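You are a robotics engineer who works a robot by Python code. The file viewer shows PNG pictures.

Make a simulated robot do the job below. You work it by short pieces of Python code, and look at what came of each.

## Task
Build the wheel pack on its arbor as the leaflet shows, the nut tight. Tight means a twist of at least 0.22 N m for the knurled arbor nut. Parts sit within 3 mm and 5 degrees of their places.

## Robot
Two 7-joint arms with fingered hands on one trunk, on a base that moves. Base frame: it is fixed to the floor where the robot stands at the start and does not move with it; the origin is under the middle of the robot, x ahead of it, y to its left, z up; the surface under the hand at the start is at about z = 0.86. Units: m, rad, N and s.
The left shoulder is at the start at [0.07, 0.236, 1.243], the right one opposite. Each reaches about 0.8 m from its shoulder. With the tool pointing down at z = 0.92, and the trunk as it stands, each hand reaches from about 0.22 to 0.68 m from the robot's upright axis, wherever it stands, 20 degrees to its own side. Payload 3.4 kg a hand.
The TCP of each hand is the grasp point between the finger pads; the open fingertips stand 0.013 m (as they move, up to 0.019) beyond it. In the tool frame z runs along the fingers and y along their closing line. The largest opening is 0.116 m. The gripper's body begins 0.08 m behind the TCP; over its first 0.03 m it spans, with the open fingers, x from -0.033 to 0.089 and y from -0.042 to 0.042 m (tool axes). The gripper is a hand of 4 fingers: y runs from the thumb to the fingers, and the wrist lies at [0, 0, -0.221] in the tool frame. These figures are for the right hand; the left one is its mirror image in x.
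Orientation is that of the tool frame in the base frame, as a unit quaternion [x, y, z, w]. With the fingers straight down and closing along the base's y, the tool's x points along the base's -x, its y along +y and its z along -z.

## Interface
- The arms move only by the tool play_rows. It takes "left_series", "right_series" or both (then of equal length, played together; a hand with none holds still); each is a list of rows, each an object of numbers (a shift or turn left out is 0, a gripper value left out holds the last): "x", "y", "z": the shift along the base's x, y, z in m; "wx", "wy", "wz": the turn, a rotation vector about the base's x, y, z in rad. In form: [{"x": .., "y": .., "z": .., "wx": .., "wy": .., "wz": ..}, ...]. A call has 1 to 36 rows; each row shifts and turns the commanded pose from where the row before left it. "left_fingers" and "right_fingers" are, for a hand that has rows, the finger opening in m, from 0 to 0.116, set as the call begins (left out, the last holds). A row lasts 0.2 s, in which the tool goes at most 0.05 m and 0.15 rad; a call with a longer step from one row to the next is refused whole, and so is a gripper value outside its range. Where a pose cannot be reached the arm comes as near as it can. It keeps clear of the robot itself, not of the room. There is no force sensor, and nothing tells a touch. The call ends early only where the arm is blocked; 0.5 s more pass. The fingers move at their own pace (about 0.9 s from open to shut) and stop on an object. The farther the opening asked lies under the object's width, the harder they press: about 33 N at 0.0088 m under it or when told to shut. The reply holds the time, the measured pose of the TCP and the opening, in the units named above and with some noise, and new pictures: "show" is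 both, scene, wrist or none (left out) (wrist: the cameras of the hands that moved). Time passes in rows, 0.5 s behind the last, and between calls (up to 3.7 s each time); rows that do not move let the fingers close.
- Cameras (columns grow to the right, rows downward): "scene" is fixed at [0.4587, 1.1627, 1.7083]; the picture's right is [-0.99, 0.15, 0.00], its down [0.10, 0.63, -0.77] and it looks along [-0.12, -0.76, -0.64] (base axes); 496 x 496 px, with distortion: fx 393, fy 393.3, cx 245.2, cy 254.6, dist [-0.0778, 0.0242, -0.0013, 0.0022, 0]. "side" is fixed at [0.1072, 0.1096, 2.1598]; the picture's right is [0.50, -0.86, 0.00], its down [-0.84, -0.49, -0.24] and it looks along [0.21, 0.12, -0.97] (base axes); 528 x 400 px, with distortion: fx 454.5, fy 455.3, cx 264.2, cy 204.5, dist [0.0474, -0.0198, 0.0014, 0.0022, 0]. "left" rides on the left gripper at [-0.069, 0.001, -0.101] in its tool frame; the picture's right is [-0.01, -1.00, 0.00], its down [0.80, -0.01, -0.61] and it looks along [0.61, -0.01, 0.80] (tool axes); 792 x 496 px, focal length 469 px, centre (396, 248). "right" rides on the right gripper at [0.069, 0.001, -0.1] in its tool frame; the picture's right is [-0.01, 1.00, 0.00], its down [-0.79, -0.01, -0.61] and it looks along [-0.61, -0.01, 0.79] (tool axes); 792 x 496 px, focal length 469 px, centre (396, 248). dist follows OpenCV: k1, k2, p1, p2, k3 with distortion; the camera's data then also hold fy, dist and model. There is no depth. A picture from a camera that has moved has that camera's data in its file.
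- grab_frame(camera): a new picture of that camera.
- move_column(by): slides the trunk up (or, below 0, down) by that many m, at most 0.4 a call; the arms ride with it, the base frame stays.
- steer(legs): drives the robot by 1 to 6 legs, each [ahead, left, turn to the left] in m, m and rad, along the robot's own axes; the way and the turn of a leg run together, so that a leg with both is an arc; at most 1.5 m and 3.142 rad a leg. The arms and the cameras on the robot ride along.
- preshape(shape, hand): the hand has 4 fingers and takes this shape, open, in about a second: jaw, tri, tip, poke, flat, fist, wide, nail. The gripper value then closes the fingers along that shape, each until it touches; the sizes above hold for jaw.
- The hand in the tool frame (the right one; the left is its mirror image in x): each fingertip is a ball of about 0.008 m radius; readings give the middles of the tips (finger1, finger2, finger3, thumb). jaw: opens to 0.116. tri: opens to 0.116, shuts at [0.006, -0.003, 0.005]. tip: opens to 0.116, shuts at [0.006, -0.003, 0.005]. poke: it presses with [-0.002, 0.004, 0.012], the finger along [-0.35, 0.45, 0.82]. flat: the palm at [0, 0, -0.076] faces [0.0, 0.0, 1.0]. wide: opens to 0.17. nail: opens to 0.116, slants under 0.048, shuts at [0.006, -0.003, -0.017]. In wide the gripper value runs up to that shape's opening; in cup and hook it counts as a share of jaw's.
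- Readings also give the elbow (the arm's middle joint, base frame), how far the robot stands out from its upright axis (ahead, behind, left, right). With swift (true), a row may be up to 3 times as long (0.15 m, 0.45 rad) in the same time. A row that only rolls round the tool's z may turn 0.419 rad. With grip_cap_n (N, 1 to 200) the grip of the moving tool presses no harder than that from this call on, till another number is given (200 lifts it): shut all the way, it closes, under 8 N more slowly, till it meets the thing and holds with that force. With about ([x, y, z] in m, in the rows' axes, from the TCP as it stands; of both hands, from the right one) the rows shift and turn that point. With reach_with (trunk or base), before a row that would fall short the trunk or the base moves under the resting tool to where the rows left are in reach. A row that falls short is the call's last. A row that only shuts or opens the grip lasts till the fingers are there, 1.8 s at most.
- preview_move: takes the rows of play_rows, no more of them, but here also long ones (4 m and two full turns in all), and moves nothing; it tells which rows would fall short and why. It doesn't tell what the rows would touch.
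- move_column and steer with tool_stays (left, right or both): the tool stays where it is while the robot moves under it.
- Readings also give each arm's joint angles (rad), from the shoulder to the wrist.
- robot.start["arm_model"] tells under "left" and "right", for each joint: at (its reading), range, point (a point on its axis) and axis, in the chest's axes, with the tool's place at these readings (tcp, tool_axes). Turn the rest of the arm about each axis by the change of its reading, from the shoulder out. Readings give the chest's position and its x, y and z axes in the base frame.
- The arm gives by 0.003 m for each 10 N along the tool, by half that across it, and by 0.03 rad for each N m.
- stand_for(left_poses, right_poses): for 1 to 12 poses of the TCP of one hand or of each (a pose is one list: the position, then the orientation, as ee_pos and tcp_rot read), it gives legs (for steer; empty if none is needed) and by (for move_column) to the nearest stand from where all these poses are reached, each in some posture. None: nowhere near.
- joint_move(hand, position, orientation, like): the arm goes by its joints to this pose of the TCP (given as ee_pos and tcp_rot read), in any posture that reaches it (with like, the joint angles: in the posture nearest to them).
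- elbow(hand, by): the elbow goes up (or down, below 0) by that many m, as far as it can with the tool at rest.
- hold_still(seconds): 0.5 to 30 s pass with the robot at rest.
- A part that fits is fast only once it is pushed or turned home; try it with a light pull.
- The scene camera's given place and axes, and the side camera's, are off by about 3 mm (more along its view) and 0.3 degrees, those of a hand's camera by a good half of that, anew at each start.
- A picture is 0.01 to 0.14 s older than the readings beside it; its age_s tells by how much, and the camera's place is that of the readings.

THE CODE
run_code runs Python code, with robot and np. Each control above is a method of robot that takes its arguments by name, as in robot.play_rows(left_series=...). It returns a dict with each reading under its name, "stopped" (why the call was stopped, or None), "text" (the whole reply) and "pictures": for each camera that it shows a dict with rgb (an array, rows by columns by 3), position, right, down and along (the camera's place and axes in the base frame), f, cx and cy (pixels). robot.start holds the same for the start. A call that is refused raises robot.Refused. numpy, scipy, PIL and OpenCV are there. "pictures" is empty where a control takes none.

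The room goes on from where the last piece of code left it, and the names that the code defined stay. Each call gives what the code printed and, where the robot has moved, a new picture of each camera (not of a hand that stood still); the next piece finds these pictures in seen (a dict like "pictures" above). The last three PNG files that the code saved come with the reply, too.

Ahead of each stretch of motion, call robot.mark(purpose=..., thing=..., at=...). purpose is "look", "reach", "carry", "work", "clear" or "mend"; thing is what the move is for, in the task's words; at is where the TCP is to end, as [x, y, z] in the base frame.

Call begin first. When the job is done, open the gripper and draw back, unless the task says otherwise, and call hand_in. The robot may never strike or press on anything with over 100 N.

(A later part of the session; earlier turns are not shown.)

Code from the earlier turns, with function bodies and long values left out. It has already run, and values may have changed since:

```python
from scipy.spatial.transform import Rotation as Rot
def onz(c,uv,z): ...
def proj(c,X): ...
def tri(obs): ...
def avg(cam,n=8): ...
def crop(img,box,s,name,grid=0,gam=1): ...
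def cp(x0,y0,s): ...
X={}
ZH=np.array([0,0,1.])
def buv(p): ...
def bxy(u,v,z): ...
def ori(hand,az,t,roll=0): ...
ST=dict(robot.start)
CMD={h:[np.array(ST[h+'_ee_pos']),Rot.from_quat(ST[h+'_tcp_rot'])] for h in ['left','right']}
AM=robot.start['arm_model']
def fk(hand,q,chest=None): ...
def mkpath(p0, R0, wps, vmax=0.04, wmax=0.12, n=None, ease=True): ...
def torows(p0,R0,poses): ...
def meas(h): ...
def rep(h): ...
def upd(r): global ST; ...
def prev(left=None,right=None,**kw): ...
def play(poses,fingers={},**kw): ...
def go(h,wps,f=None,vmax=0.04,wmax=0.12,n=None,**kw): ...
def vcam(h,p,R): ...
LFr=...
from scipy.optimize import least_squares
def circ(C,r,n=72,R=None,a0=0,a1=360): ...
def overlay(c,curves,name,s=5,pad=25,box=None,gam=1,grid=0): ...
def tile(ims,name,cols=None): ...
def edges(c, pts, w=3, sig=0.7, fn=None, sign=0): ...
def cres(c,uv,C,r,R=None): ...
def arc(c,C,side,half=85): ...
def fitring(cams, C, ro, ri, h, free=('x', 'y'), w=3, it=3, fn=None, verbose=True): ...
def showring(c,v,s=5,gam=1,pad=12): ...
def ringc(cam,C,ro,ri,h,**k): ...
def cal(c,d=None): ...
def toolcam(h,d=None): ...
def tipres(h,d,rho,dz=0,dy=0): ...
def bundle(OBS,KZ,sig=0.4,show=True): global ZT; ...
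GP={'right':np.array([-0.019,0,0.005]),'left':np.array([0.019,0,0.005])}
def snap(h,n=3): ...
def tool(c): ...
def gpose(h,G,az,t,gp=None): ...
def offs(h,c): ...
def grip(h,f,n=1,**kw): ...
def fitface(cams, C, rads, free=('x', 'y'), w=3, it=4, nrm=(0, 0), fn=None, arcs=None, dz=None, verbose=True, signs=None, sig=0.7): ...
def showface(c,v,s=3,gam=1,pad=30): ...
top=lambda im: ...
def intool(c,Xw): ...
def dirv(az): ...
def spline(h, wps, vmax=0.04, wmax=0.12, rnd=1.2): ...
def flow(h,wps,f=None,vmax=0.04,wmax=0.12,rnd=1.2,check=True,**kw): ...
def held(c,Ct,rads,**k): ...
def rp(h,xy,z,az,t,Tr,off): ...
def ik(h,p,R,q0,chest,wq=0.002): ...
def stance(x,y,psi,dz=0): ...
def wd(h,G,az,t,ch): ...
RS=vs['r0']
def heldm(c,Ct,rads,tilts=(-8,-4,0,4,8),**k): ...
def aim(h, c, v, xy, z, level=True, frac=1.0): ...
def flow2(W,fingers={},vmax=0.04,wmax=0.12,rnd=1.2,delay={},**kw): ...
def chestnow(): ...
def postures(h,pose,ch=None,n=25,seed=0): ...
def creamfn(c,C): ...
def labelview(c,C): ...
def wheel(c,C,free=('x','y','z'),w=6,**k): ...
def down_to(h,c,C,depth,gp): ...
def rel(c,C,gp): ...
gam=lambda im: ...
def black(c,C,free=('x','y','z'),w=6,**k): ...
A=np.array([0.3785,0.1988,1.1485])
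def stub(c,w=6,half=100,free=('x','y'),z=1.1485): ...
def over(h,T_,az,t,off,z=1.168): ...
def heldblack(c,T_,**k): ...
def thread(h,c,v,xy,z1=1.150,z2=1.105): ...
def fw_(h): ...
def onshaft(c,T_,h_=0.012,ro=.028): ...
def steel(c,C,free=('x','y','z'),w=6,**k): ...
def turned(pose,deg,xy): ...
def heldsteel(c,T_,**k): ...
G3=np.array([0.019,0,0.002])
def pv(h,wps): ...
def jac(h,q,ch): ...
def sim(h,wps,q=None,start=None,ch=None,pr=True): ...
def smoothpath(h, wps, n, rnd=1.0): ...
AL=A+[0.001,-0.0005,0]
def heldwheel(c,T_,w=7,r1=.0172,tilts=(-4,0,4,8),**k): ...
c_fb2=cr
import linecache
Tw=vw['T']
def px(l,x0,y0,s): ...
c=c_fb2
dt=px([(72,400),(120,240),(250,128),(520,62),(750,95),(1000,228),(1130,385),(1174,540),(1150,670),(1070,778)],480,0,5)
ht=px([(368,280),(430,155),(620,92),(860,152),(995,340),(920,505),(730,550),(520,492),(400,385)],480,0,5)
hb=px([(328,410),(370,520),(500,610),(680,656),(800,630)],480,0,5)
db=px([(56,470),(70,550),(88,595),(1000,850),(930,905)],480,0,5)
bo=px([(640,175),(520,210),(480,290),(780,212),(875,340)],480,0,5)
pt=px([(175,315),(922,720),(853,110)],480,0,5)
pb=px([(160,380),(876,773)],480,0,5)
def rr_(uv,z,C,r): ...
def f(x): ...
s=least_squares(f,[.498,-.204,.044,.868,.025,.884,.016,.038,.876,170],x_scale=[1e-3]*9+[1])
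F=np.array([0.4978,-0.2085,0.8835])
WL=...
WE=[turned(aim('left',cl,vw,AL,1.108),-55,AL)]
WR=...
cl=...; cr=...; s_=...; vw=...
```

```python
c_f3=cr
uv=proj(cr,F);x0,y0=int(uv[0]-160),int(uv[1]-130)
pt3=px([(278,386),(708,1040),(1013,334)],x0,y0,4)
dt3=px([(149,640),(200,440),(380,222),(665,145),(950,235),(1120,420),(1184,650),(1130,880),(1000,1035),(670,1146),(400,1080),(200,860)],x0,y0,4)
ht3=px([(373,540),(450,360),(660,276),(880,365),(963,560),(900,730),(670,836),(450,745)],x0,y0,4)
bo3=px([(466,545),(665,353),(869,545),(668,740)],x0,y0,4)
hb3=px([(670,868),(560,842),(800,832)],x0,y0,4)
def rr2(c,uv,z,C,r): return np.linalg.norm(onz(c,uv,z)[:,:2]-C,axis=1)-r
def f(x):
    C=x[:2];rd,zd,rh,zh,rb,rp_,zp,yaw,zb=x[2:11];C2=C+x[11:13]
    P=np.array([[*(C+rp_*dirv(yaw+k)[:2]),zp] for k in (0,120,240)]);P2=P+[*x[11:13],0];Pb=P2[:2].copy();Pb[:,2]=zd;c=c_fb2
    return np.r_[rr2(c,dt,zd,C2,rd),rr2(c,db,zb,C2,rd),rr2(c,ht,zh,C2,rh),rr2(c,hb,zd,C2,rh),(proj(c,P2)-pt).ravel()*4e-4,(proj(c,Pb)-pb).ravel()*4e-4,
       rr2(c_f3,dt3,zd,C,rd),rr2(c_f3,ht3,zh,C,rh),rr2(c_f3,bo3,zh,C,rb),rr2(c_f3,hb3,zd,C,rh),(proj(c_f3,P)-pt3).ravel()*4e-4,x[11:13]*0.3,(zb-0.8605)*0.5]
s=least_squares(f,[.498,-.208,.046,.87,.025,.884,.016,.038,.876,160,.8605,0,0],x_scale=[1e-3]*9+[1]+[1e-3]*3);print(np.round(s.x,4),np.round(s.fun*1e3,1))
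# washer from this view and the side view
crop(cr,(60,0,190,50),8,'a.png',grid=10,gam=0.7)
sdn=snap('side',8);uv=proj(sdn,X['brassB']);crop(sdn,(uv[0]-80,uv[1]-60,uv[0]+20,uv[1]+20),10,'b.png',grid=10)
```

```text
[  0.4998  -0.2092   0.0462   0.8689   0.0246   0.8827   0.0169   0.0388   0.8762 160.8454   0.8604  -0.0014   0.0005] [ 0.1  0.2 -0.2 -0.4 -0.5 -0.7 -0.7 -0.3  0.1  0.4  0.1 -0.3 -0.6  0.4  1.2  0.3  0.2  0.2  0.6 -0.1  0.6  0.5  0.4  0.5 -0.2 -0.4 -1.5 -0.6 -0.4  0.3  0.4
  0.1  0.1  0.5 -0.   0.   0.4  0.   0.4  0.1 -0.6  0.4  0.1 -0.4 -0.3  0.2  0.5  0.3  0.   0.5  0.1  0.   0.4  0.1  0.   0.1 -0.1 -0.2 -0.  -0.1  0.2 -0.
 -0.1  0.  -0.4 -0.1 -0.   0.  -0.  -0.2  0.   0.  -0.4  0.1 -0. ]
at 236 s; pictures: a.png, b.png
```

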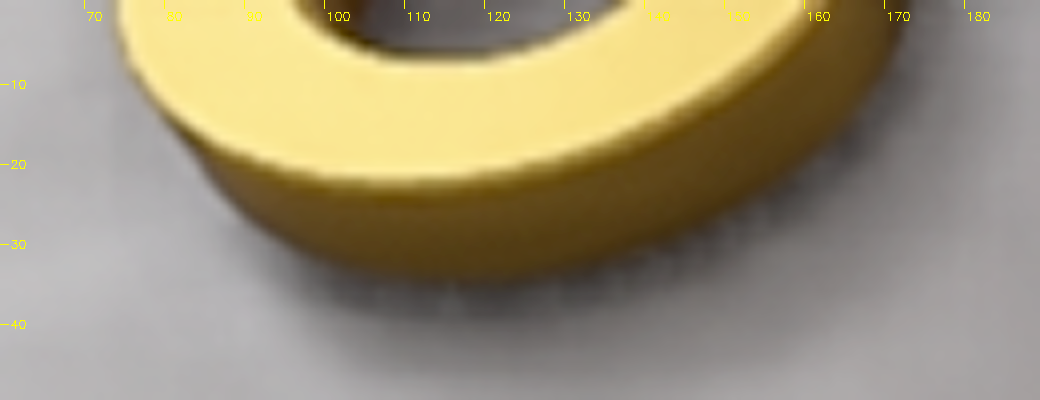

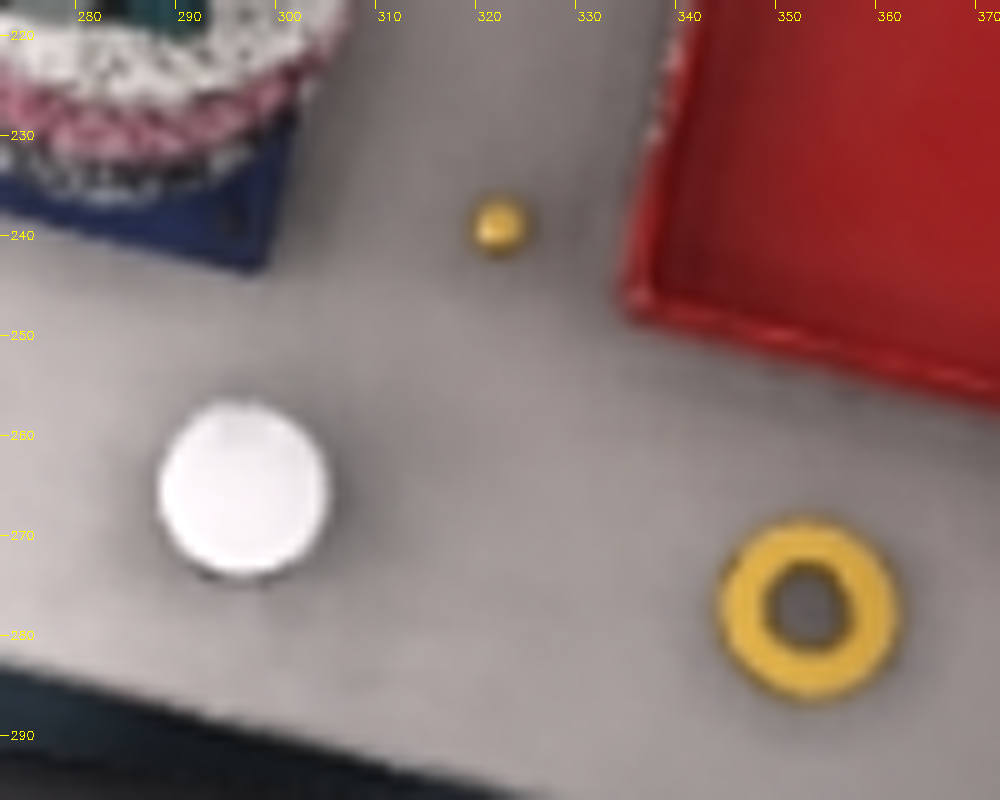

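```python
F=np.array([0.4998,-0.2092,0.8827])
def blob(c,uv,rad=9,frac=0.6):
    im=c['rgb'].astype(float).min(-1);u,v=uv
    for it in range(3):
        yy,xx=np.mgrid[:im.shape[0],:im.shape[1]];m=(xx-u)**2+(yy-v)**2<rad**2
        if not m.any():return None
        mx=im[m].max();w=np.clip(im-frac*mx,0,None)*m
        u,v=(w*xx).sum()/w.sum(),(w*yy).sum()/w.sum()
    return np.array([u,v]),mx
def pinpos(v,yaw):
    R=Rot.from_rotvec([v['a'],v['b'],0]);return np.array([v['C']+R.apply(0.0388*dirv(yaw+k)-ZH*0.0065) for k in (0,120,240)])
def flange(c,C,yaw,free=('x','y','z'),w=5,nrm=(0,0)):
    v=fitface([c],C,[.0461,.0246,.0169],dz=[.0138,0,0],arcs=[('far',55),('near',70),('near',80)],fn=gam,free=free,w=w,nrm=nrm)
    ys=[]
    for k,P_ in zip((0,120,240),pinpos(v,yaw)):
        b=blob(c,proj(c,P_),12)
        if b is not None and b[1]>110:
            Q=onz(c,b[0],P_[2])-P_+0.0388*dirv(yaw+k);ys.append(((np.degrees(np.arctan2(Q[1],Q[0]))-k-yaw+180)%360-180+yaw,np.hypot(*Q[:2])))
    v['yaw']=float(np.mean([y for y,r in ys])) if ys else yaw;v['T']=intool(c,v['C']) if c['name'] in('left','right') else None
    print('pins',np.round(ys,4).tolist(),'T',v['T']);return v
vf=flange(cr,F,160.8)
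xy=s_['C'][:2]
play({'left':mkpath(*CMD['left'],[aim('left',cl,vw,xy,1.166),aim('left',cl,vw,xy,1.150)],vmax=0.008,wmax=0.03),'right':mkpath(*CMD['right'],[down_to('right',cr,vf['C'],0.0058,GP['right'])],vmax=0.009)},{'right':0.066})
cl=snap('left');cr=snap('right')
vw=heldwheel(cl,vw['T']);rel(cl,vw['C'],G3);s_=stub(cl);xy=s_['C'][:2]
vf=flange(cr,vf['C'],vf['yaw']);rel(cr,vf['C'],GP['right'])
tile([overlay(cl,vw['curves'](cl)+s_['curves'](cl)+[circ(A,RS)],None,3,pad=10),overlay(cr,vf['curves'](cr)+[pinpos(vf,vf['yaw'])],None,3,pad=40,gam=.5)],'a.png')
```

```text
[ 0.4998 -0.2088  0.8824] tilt deg [0. 0.] {} res 0.26 180
pins [[160.9972, 0.0391], [160.5769, 0.0389], [161.1028, 0.0386]] T [-0.0397  0.0045  0.0172]
left pos [0.3832 0.1941 1.1618] err mm [-0.  -1.1  2.3] rot err deg [ 0.18  0.06 -0.08] grip 0.0889 q [-0.87  1.83  0.86  2.28  2.67 -0.6   0.44] elbow [0.0032, 0.4886, 1.2878]
right pos [ 0.5014 -0.2021  0.8975] err mm [-0.1  0.4  2.7] rot err deg [-0.08  0.1   0.07] grip 0.0646 q [-0.55  0.93  0.3   1.63  2.12 -1.33 -0.18] elbow [0.2416, -0.446, 1.096]
held [0.3809 0.1981 1.1525] in tool [ 0.0113 -0.0001 -0.0017] about tool y 0.3, other -0.1 res 0.26
part rel. to pinch: fwd -0.2  y -0.1  up 8.5 mm
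[0.3802 0.1971 1.1485] tilt deg [0. 0.] {} res 0.21 60
[ 0.5001 -0.2088  0.882 ] tilt deg [0. 0.] {} res 0.26 180
pins [[160.9037, 0.0392], [160.7117, 0.0391], [161.06, 0.0389]] T [-0.0144 -0.0017  0.0015]
part rel. to pinch: fwd -1.0  y -1.7  up 5.7 mm
at 238 s; pictures: scene, right, left, side, a.png
```

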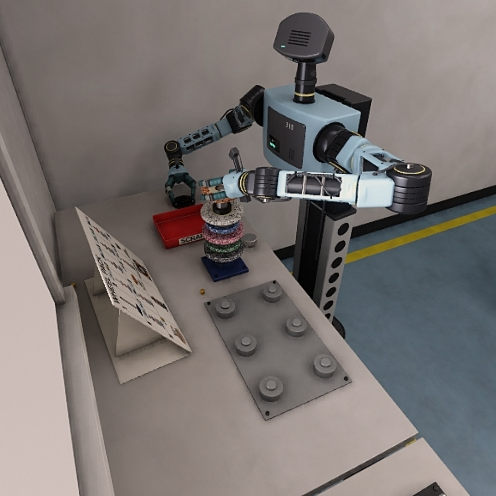

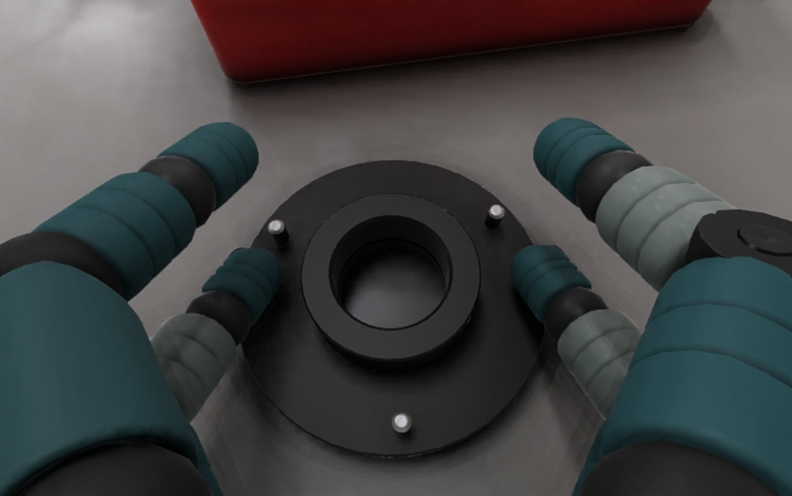

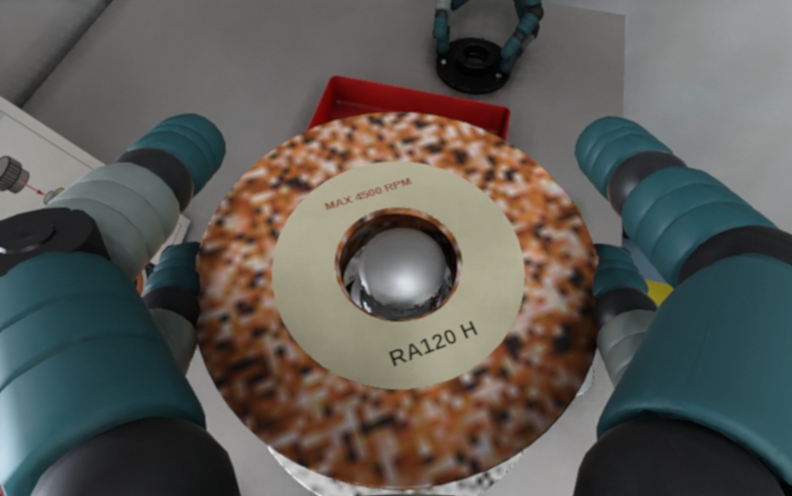

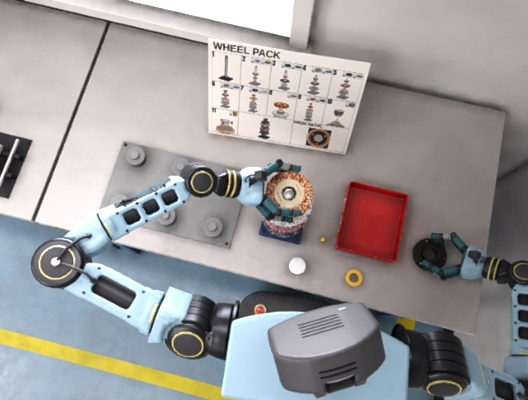

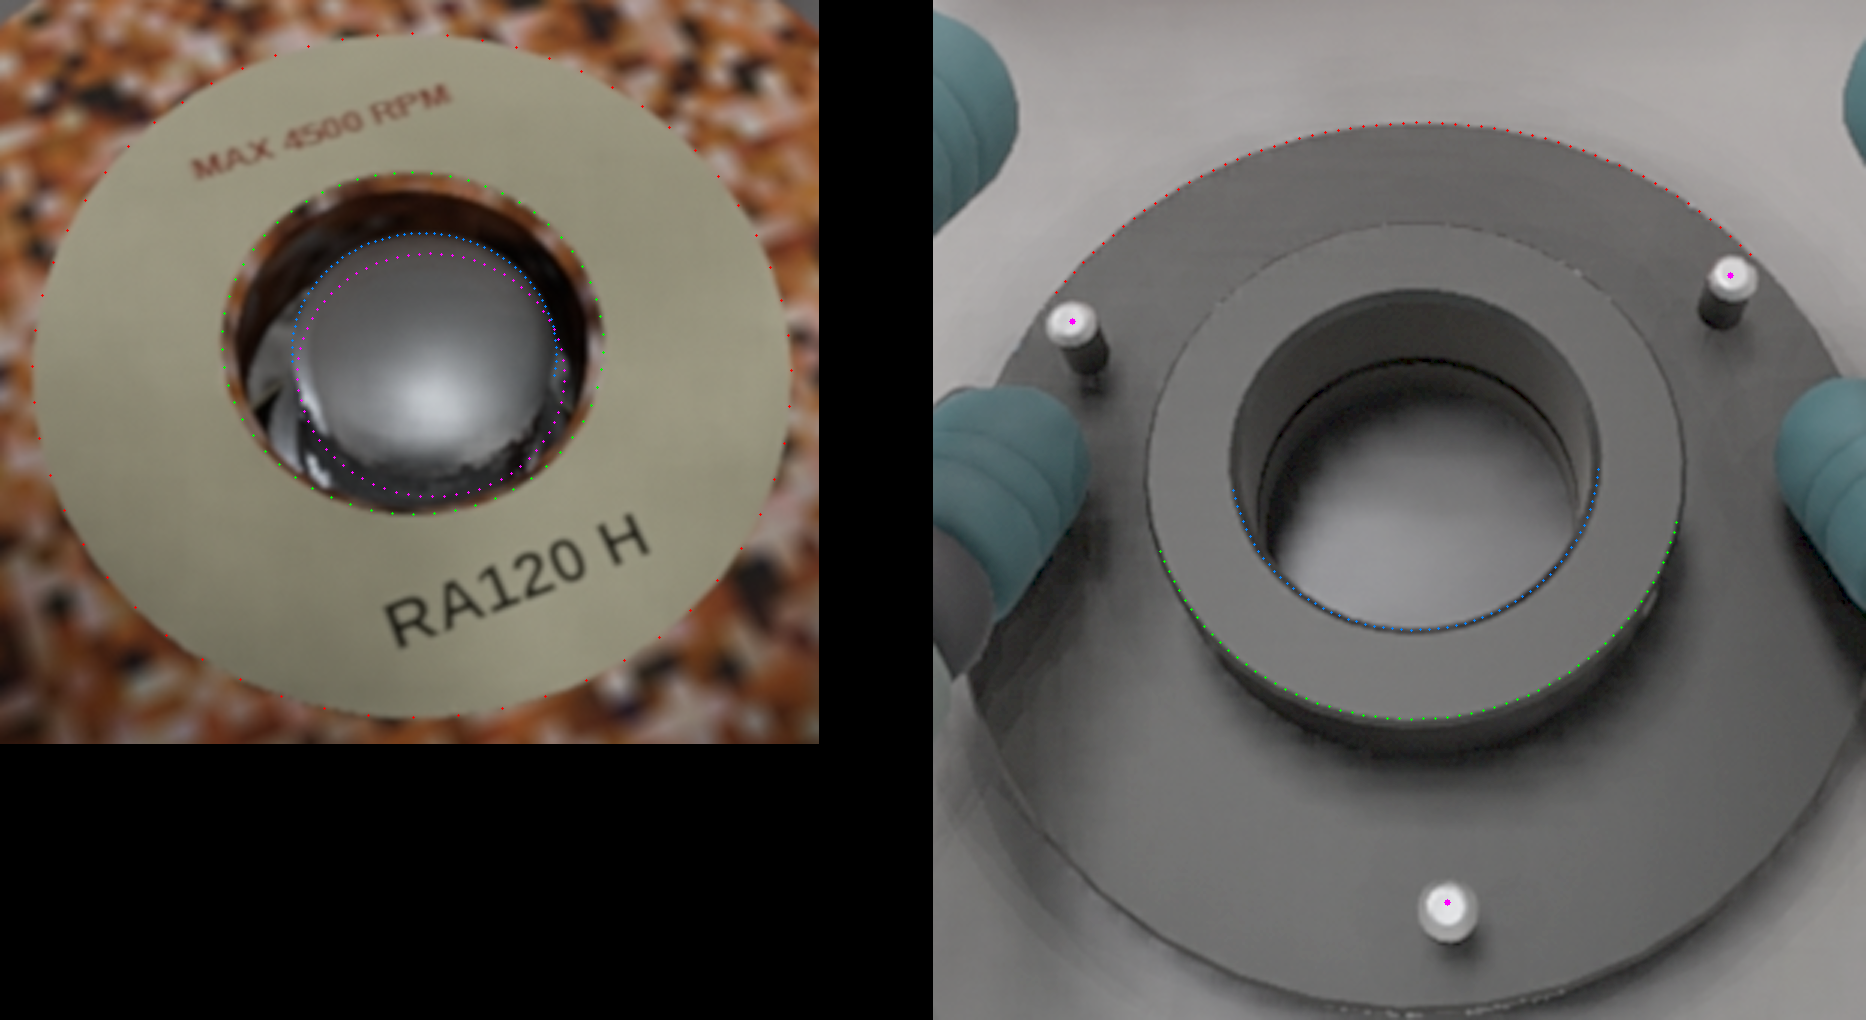

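```python
gq=down_to('right',cr,vf['C']+0.0003*fw_('right'),0.0062,GP['right']);assert np.linalg.norm(gq[0]-CMD['right'][0])<0.003
play({'left':thread('left',cl,vw,xy,1.146,1.118),'right':[gq]},{'right':0.028})
cl=snap('left');vw2=heldwheel(cl,vw['T'],arcs=[('near',130),('near',70)],tilts=(0,))
cr=snap('right');vf=flange(cr,vf['C'],vf['yaw']);rel(cr,vf['C'],GP['right']);Tf=vf['T'];print(np.array(ST['right_fingertips']))
assert np.linalg.norm(vw2['T']-vw['T'])<0.003
play({'left':mkpath(*CMD['left'],[(CMD['left'][0]+[0,0,1.1075-vw2['z']],None)],vmax=0.006),'right':[tuple(CMD['right'])]+mkpath(*CMD['right'],[(CMD['right'][0]+[0,0,0.025],None)],vmax=0.006)})
cl=snap('left');v1_=heldwheel(cl,vw2['T'],arcs=[('near',120),('near',70)],tilts=(0,))
cr=snap('right');p,R=tool(cr);vf=flange(cr,p+R.apply(Tf),vf['yaw'],free=('x','y','z','a','b'));rel(cr,vf['C'],GP['right'])
tile([overlay(cl,v1_['curves'](cl),None,3,pad=10),overlay(cr,vf['curves'](cr)+[pinpos(vf,vf['yaw'])],None,3,pad=40,gam=.5)],'a.png')
```

```text
left pos [0.3817 0.194  1.1273] err mm [-0.8 -0.2  2.3] rot err deg [-0.17  0.18 -0.33] grip 0.0889 q [-0.97  1.83  0.84  2.28  2.69 -0.55  0.31] elbow [0.0064, 0.494, 1.276]
right pos [ 0.5011 -0.2031  0.8953] err mm [1.2 0.3 1. ] rot err deg [-0.11  0.   -0.09] grip 0.0337 q [-0.56  0.93  0.3   1.63  2.12 -1.33 -0.18] elbow [0.2368, -0.4457, 1.0944]
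held [0.3803 0.1987 1.1156] in tool [ 0.0115 -0.0001 -0.0016] about tool y 0.1, other 0.1 res 0.25
[ 0.5    -0.2081  0.8811] tilt deg [0. 0.] {} res 0.41 180
pins [[160.918, 0.039]] T [-0.0135 -0.0006  0.0008]
part rel. to pinch: fwd -1.1  y -0.6  up 6.8 mm
[[ 0.0184  0.0087 -0.0009]
 [-0.0191  0.0288  0.0051]
 [-0.0184 -0.0304  0.0046]
 [ 0.0188 -0.0162  0.0002]]
left pos [0.3821 0.1937 1.1193] err mm [-0.4 -0.5  2.4] rot err deg [ 0.16  0.18 -0.15] grip 0.0889 q [-0.99  1.84  0.83  2.28  2.69 -0.54  0.28] elbow [0.0095, 0.4934, 1.2791]
right pos [ 0.5009 -0.2029  0.9182] err mm [ 1.   0.5 -1.1] rot err deg [-0.11  0.   -0.09] grip 0.0328 q [-0.62  0.96  0.38  1.7   2.14 -1.33 -0.14] elbow [0.2346, -0.4539, 1.1075]
held [0.3806 0.1969 1.1091] in tool [ 0.0113  0.0001 -0.002 ] about tool y 0.2, other 0.0 res 0.25
[ 0.5004 -0.208   0.9025] tilt deg [ 3.1 -0.4] {} res 0.5 180
pins [[160.9808, 0.0394]] T [-0.0163 -0.0005  0.0025]
part rel. to pinch: fwd -0.9  y -0.5  up 3.6 mm
at 242 s; pictures: scene, right, left, side, a.png
```

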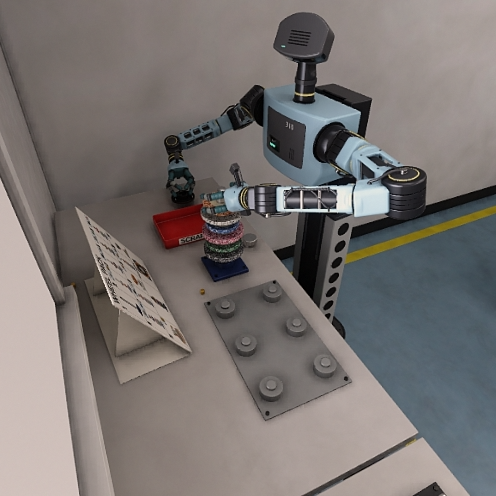

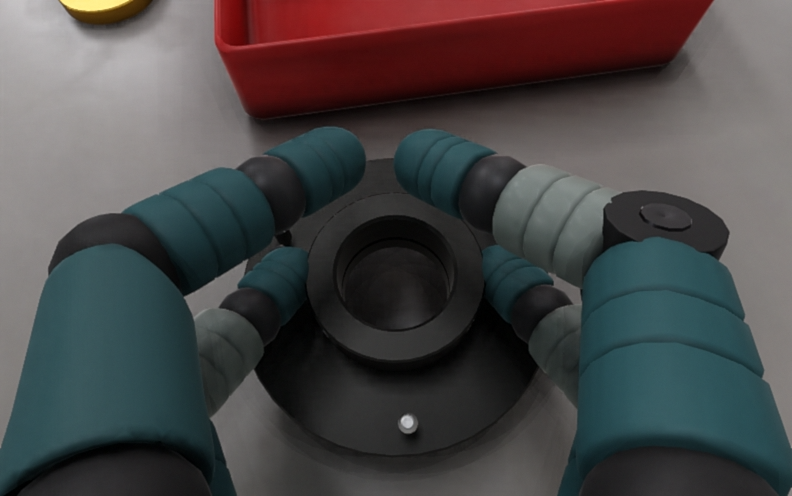

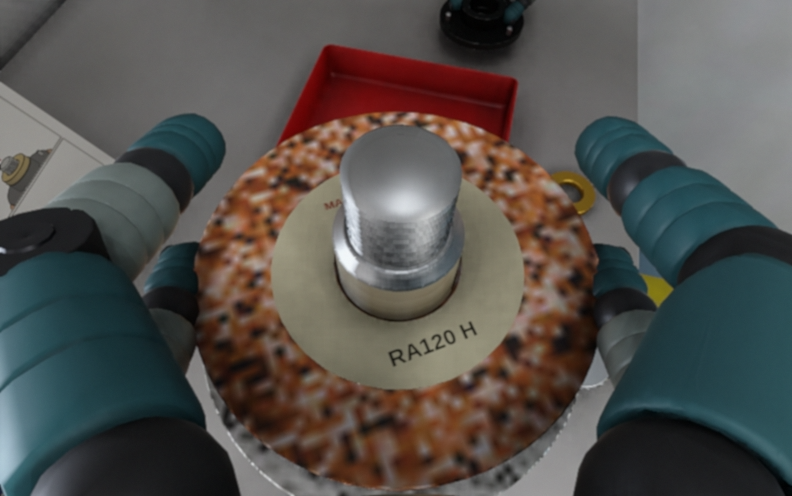

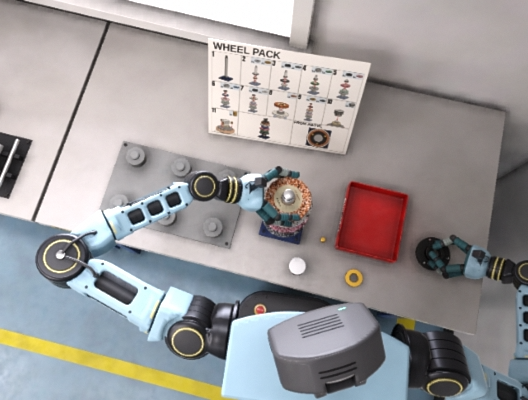

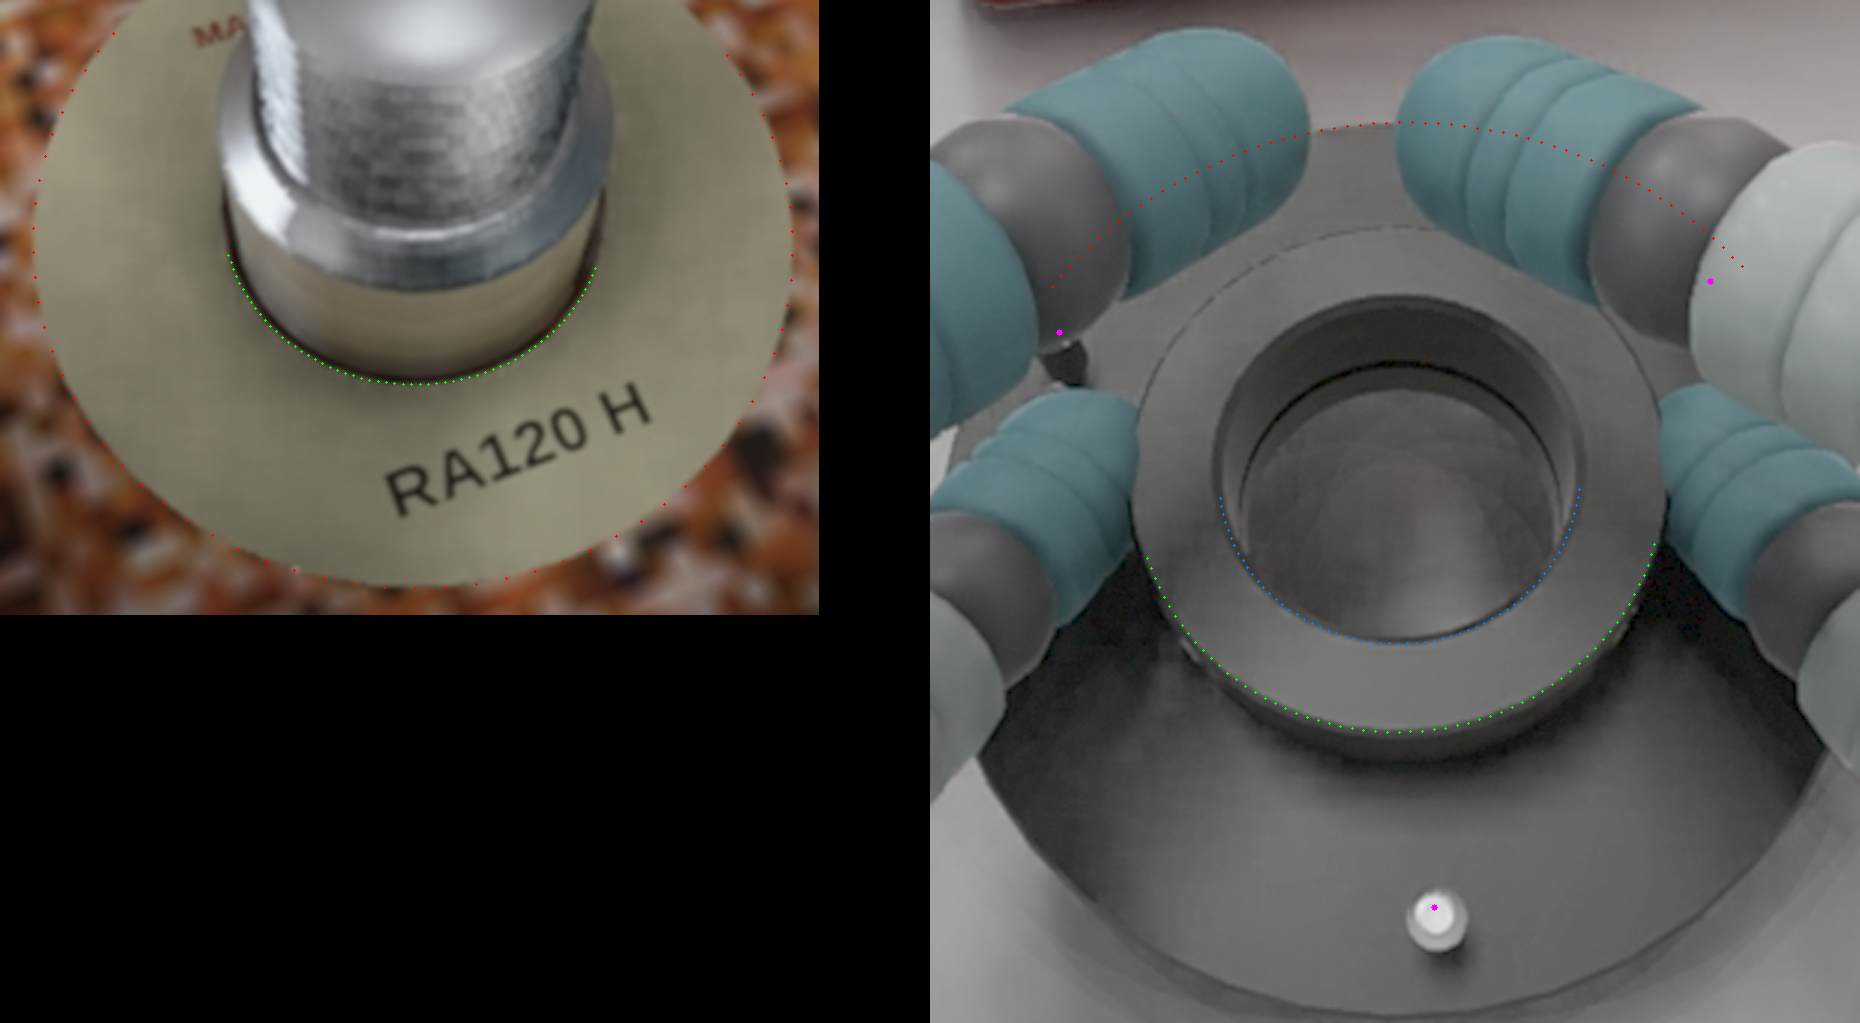

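```python
def flange(c,C,yaw,free=('x','y','z'),w=5,nrm=(0,0),far=False,pins=(0,120,240)):
    rads=[.0463,.0246,.0169,.0246,.0169];dz=[.0138,0,0,0,0];arcs=[('near',48),('near',70),('near',80),('far',45),('far',80)]
    if far: rads+=[.0461];dz+=[.0138];arcs+=[('far',55)]
    v=fitface([c],C,rads,dz=dz,arcs=arcs,fn=gam,free=free,w=w,nrm=nrm)
    ys=[]
    for k,P_ in zip((0,120,240),pinpos(v,yaw)):
        b=blob(c,proj(c,P_),12)
        if k in pins and b is not None and b[1]>110:
            Q=onz(c,b[0],P_[2])-P_+0.0388*dirv(yaw+k);ys.append(((np.degrees(np.arctan2(Q[1],Q[0]))-k-yaw+180)%360-180+yaw,np.hypot(*Q[:2])))
    v['yaw']=float(np.mean([y for y,r in ys])) if ys else yaw;v['T']=intool(c,v['C']) if c['name'] in('left','right') else None
    print('pins',np.round(ys,4).tolist(),'T',v['T']);return v
v0=flange(c_f3,F,160.8,free=('x','y','z','a','b'),far=True)
v0=flange(c_f3,F,160.8,free=('x','y','z','a','b'))
p,R=tool(cr);vf=flange(cr,p+R.apply(Tf),160.9,free=('x','y','z','a','b'),pins=(120,));rel(cr,vf['C'],GP['right'])
print(np.array(ST['right_fingertips']))
tile([overlay(cr,vf['curves'](cr)+[pinpos(vf,vf['yaw'])],None,4,pad=40,gam=.5)],'a.png')
robot.mark(purpose='clear',thing='orange wheel',at=(CMD['left'][0]-0.09*dirv(-60)+[0,0,0.02]).tolist())
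grip('left',0.135,n=3)
cl=snap('left');v2_=heldwheel(cl,v1_['T'],arcs=[('near',120),('near',70)],tilts=(0,))
cr=snap('right');vf=flange(cr,vf['C'],160.9,free=('x','y','z','a','b'),pins=(120,));rel(cr,vf['C'],GP['right'])
```

```text
[ 0.4999 -0.2089  0.8827] tilt deg [-0.2  0. ] {} res 0.28 360
pins [[160.9053, 0.0391], [160.5033, 0.0388], [161.2914, 0.0386]] T [-0.0396  0.0045  0.0169]
[ 0.4999 -0.2088  0.8823] tilt deg [-2.3  1.5] {} res 0.49 300
pins [[160.7966, 0.039], [160.6256, 0.0388], [161.9931, 0.0397]] T [-0.0399  0.0046  0.0173]
[ 0.5004 -0.2085  0.9051] tilt deg [ 0.1 -1. ] {} res 0.52 300
pins [[160.8937, 0.0388]] T [-0.0142 -0.0005  0.0008]
part rel. to pinch: fwd -1.5  y -0.5  up 6.2 mm
[[ 0.019   0.0067 -0.0019]
 [-0.0191  0.0288  0.0051]
 [-0.0184 -0.0304  0.0046]
 [ 0.0185 -0.0141  0.    ]]
left pos [0.3828 0.1936 1.119 ] err mm [ 0.3 -0.6  2.1] rot err deg [ 0.03  0.26 -0.12] grip 0.1358 q [-1.    1.83  0.83  2.27  2.7  -0.54  0.28] elbow [0.0077, 0.4925, 1.2776]
[[-0.0191  0.0769 -0.0013]
 [ 0.0192  0.0751 -0.0004]
 [ 0.0186 -0.0754  0.0001]
 [-0.0191 -0.0756 -0.0018]]
held [0.3807 0.1979 1.1096] in tool [ 0.0098 -0.0003 -0.0016] about tool y 0.1, other -0.0 res 0.24
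[ 0.5006 -0.209   0.9051] tilt deg [ 0.8 -1.2] {} res 0.52 299
pins [[161.177, 0.0388]] T [-0.0141 -0.0006  0.0006]
part rel. to pinch: fwd -1.6  y -0.6  up 6.4 mm
at 246 s; pictures: scene, left, side, a.png
```

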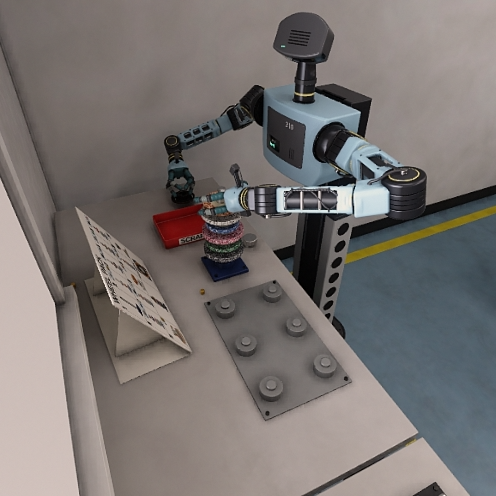

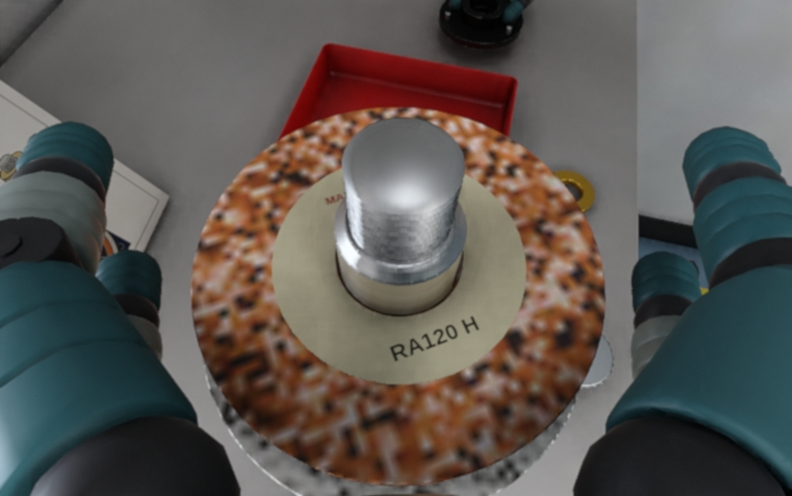

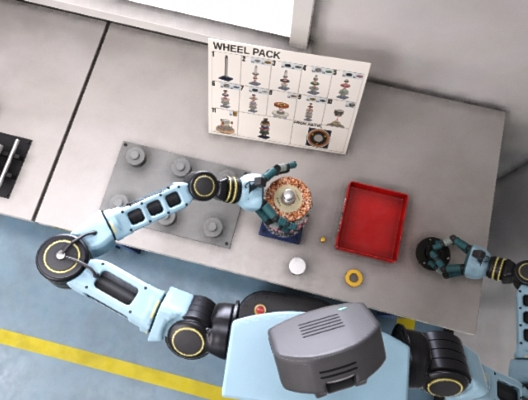

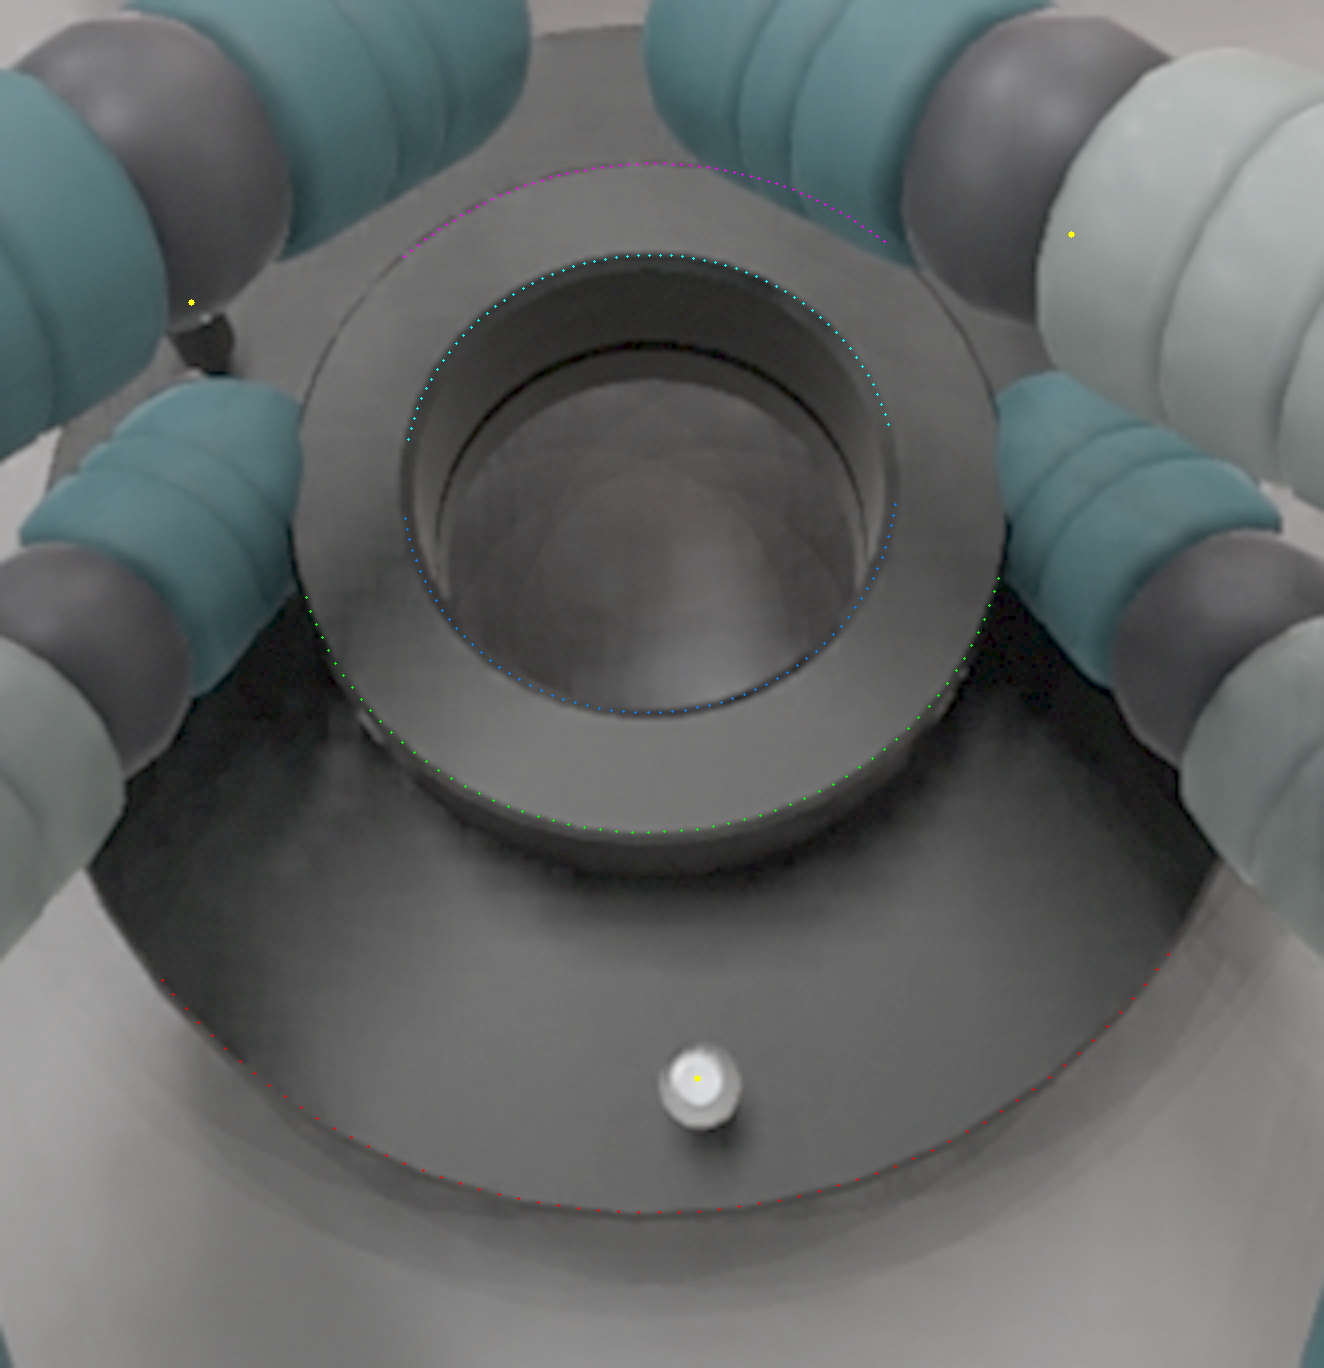

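```python
import re
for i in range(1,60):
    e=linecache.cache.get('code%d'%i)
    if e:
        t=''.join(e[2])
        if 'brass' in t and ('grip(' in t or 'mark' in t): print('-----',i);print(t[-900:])
c=c_f3
top=px([(125,40),(200,135),(380,185),(560,165),(720,98),(795,30)],60,0,8);bot=px([(230,195),(330,262),(470,284),(640,255),(800,160),(890,50)],60,0,8);inn=px([(305,10),(380,52),(470,60),(560,40),(620,5)],60,0,8)
uv=proj(sdn,X['brassB']);x0,y0=int(uv[0]-80),int(uv[1]-60)
so=px([(718,605),(805,517),(900,610),(812,700)],x0,y0,10);si=px([(763,607),(806,562),(853,609),(812,654)],x0,y0,10)
def f(x):
    C=x[:2];ro,ri,z=x[2:5];C2=C+x[5:7]
    return np.r_[rr2(c,top,z,C,ro),rr2(c,bot,0.8604,C,ro),rr2(c,inn,z,C,ri),rr2(sdn,so,z,C2,ro),rr2(sdn,si,z,C2,ri),x[5:7]*0.2]
s=least_squares(f,[.334,-.0535,.025,.013,.868,0,0],x_scale=1e-3);print(np.round(s.x,4),np.round(s.fun*1e3,1))
```

```text
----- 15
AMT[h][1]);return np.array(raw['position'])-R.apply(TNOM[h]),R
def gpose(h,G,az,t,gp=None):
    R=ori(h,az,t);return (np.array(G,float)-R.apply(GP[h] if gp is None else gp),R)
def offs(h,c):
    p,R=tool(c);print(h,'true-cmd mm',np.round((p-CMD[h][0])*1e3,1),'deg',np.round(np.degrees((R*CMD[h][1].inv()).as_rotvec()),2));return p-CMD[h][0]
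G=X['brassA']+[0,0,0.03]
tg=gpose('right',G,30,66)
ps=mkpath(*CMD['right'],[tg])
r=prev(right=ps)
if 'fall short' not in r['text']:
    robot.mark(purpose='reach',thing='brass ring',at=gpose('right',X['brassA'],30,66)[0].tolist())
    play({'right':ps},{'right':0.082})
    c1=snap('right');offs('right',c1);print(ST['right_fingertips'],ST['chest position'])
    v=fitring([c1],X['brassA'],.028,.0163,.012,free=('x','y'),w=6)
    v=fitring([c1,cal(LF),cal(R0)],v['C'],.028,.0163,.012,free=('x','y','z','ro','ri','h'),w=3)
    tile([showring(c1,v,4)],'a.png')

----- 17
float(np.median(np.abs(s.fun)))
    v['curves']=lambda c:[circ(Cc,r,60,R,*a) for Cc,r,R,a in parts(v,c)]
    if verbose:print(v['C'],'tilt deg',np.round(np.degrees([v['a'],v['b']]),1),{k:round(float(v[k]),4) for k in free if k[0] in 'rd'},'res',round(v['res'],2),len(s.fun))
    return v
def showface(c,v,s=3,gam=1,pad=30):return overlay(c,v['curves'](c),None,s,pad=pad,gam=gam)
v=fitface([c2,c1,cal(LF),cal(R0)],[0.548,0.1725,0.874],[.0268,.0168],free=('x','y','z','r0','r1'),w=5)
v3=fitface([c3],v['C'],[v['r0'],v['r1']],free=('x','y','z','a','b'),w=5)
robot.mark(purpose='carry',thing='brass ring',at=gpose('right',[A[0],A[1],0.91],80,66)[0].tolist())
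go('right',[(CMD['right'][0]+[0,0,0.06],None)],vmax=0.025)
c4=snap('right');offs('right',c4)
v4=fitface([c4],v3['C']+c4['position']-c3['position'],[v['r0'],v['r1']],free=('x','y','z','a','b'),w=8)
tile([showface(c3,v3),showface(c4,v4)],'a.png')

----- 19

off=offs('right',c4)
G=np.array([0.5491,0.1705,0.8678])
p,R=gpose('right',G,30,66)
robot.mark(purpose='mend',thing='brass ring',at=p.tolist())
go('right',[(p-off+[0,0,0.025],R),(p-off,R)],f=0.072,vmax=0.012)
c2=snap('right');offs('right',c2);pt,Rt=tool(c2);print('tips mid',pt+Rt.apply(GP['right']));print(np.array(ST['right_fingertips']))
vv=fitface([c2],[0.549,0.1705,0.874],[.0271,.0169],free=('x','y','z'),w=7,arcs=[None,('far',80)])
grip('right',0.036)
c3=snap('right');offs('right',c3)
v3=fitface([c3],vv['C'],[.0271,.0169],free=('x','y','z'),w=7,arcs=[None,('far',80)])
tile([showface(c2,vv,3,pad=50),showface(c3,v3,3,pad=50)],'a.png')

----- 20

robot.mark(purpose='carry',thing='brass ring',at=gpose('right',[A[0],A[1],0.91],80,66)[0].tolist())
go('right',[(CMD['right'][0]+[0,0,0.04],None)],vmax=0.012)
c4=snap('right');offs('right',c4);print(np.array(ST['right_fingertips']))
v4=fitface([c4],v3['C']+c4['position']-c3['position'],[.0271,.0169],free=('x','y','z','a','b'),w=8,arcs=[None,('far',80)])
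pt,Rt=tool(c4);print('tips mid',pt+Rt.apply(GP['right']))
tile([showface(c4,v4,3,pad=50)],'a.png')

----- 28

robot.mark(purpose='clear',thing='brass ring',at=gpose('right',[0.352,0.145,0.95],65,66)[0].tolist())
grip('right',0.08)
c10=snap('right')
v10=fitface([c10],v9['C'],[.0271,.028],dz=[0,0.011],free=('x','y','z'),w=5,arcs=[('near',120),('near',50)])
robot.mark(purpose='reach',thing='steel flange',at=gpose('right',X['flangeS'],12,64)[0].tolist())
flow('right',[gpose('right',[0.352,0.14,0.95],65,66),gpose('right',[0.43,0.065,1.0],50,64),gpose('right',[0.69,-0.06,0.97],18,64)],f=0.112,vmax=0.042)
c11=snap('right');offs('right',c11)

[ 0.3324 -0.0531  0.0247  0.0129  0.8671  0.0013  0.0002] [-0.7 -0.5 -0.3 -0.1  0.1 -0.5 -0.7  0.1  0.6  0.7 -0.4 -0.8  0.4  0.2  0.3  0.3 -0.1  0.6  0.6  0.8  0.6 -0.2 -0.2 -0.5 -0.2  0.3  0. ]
at 246 s; pictures: none, as the robot has not moved
```

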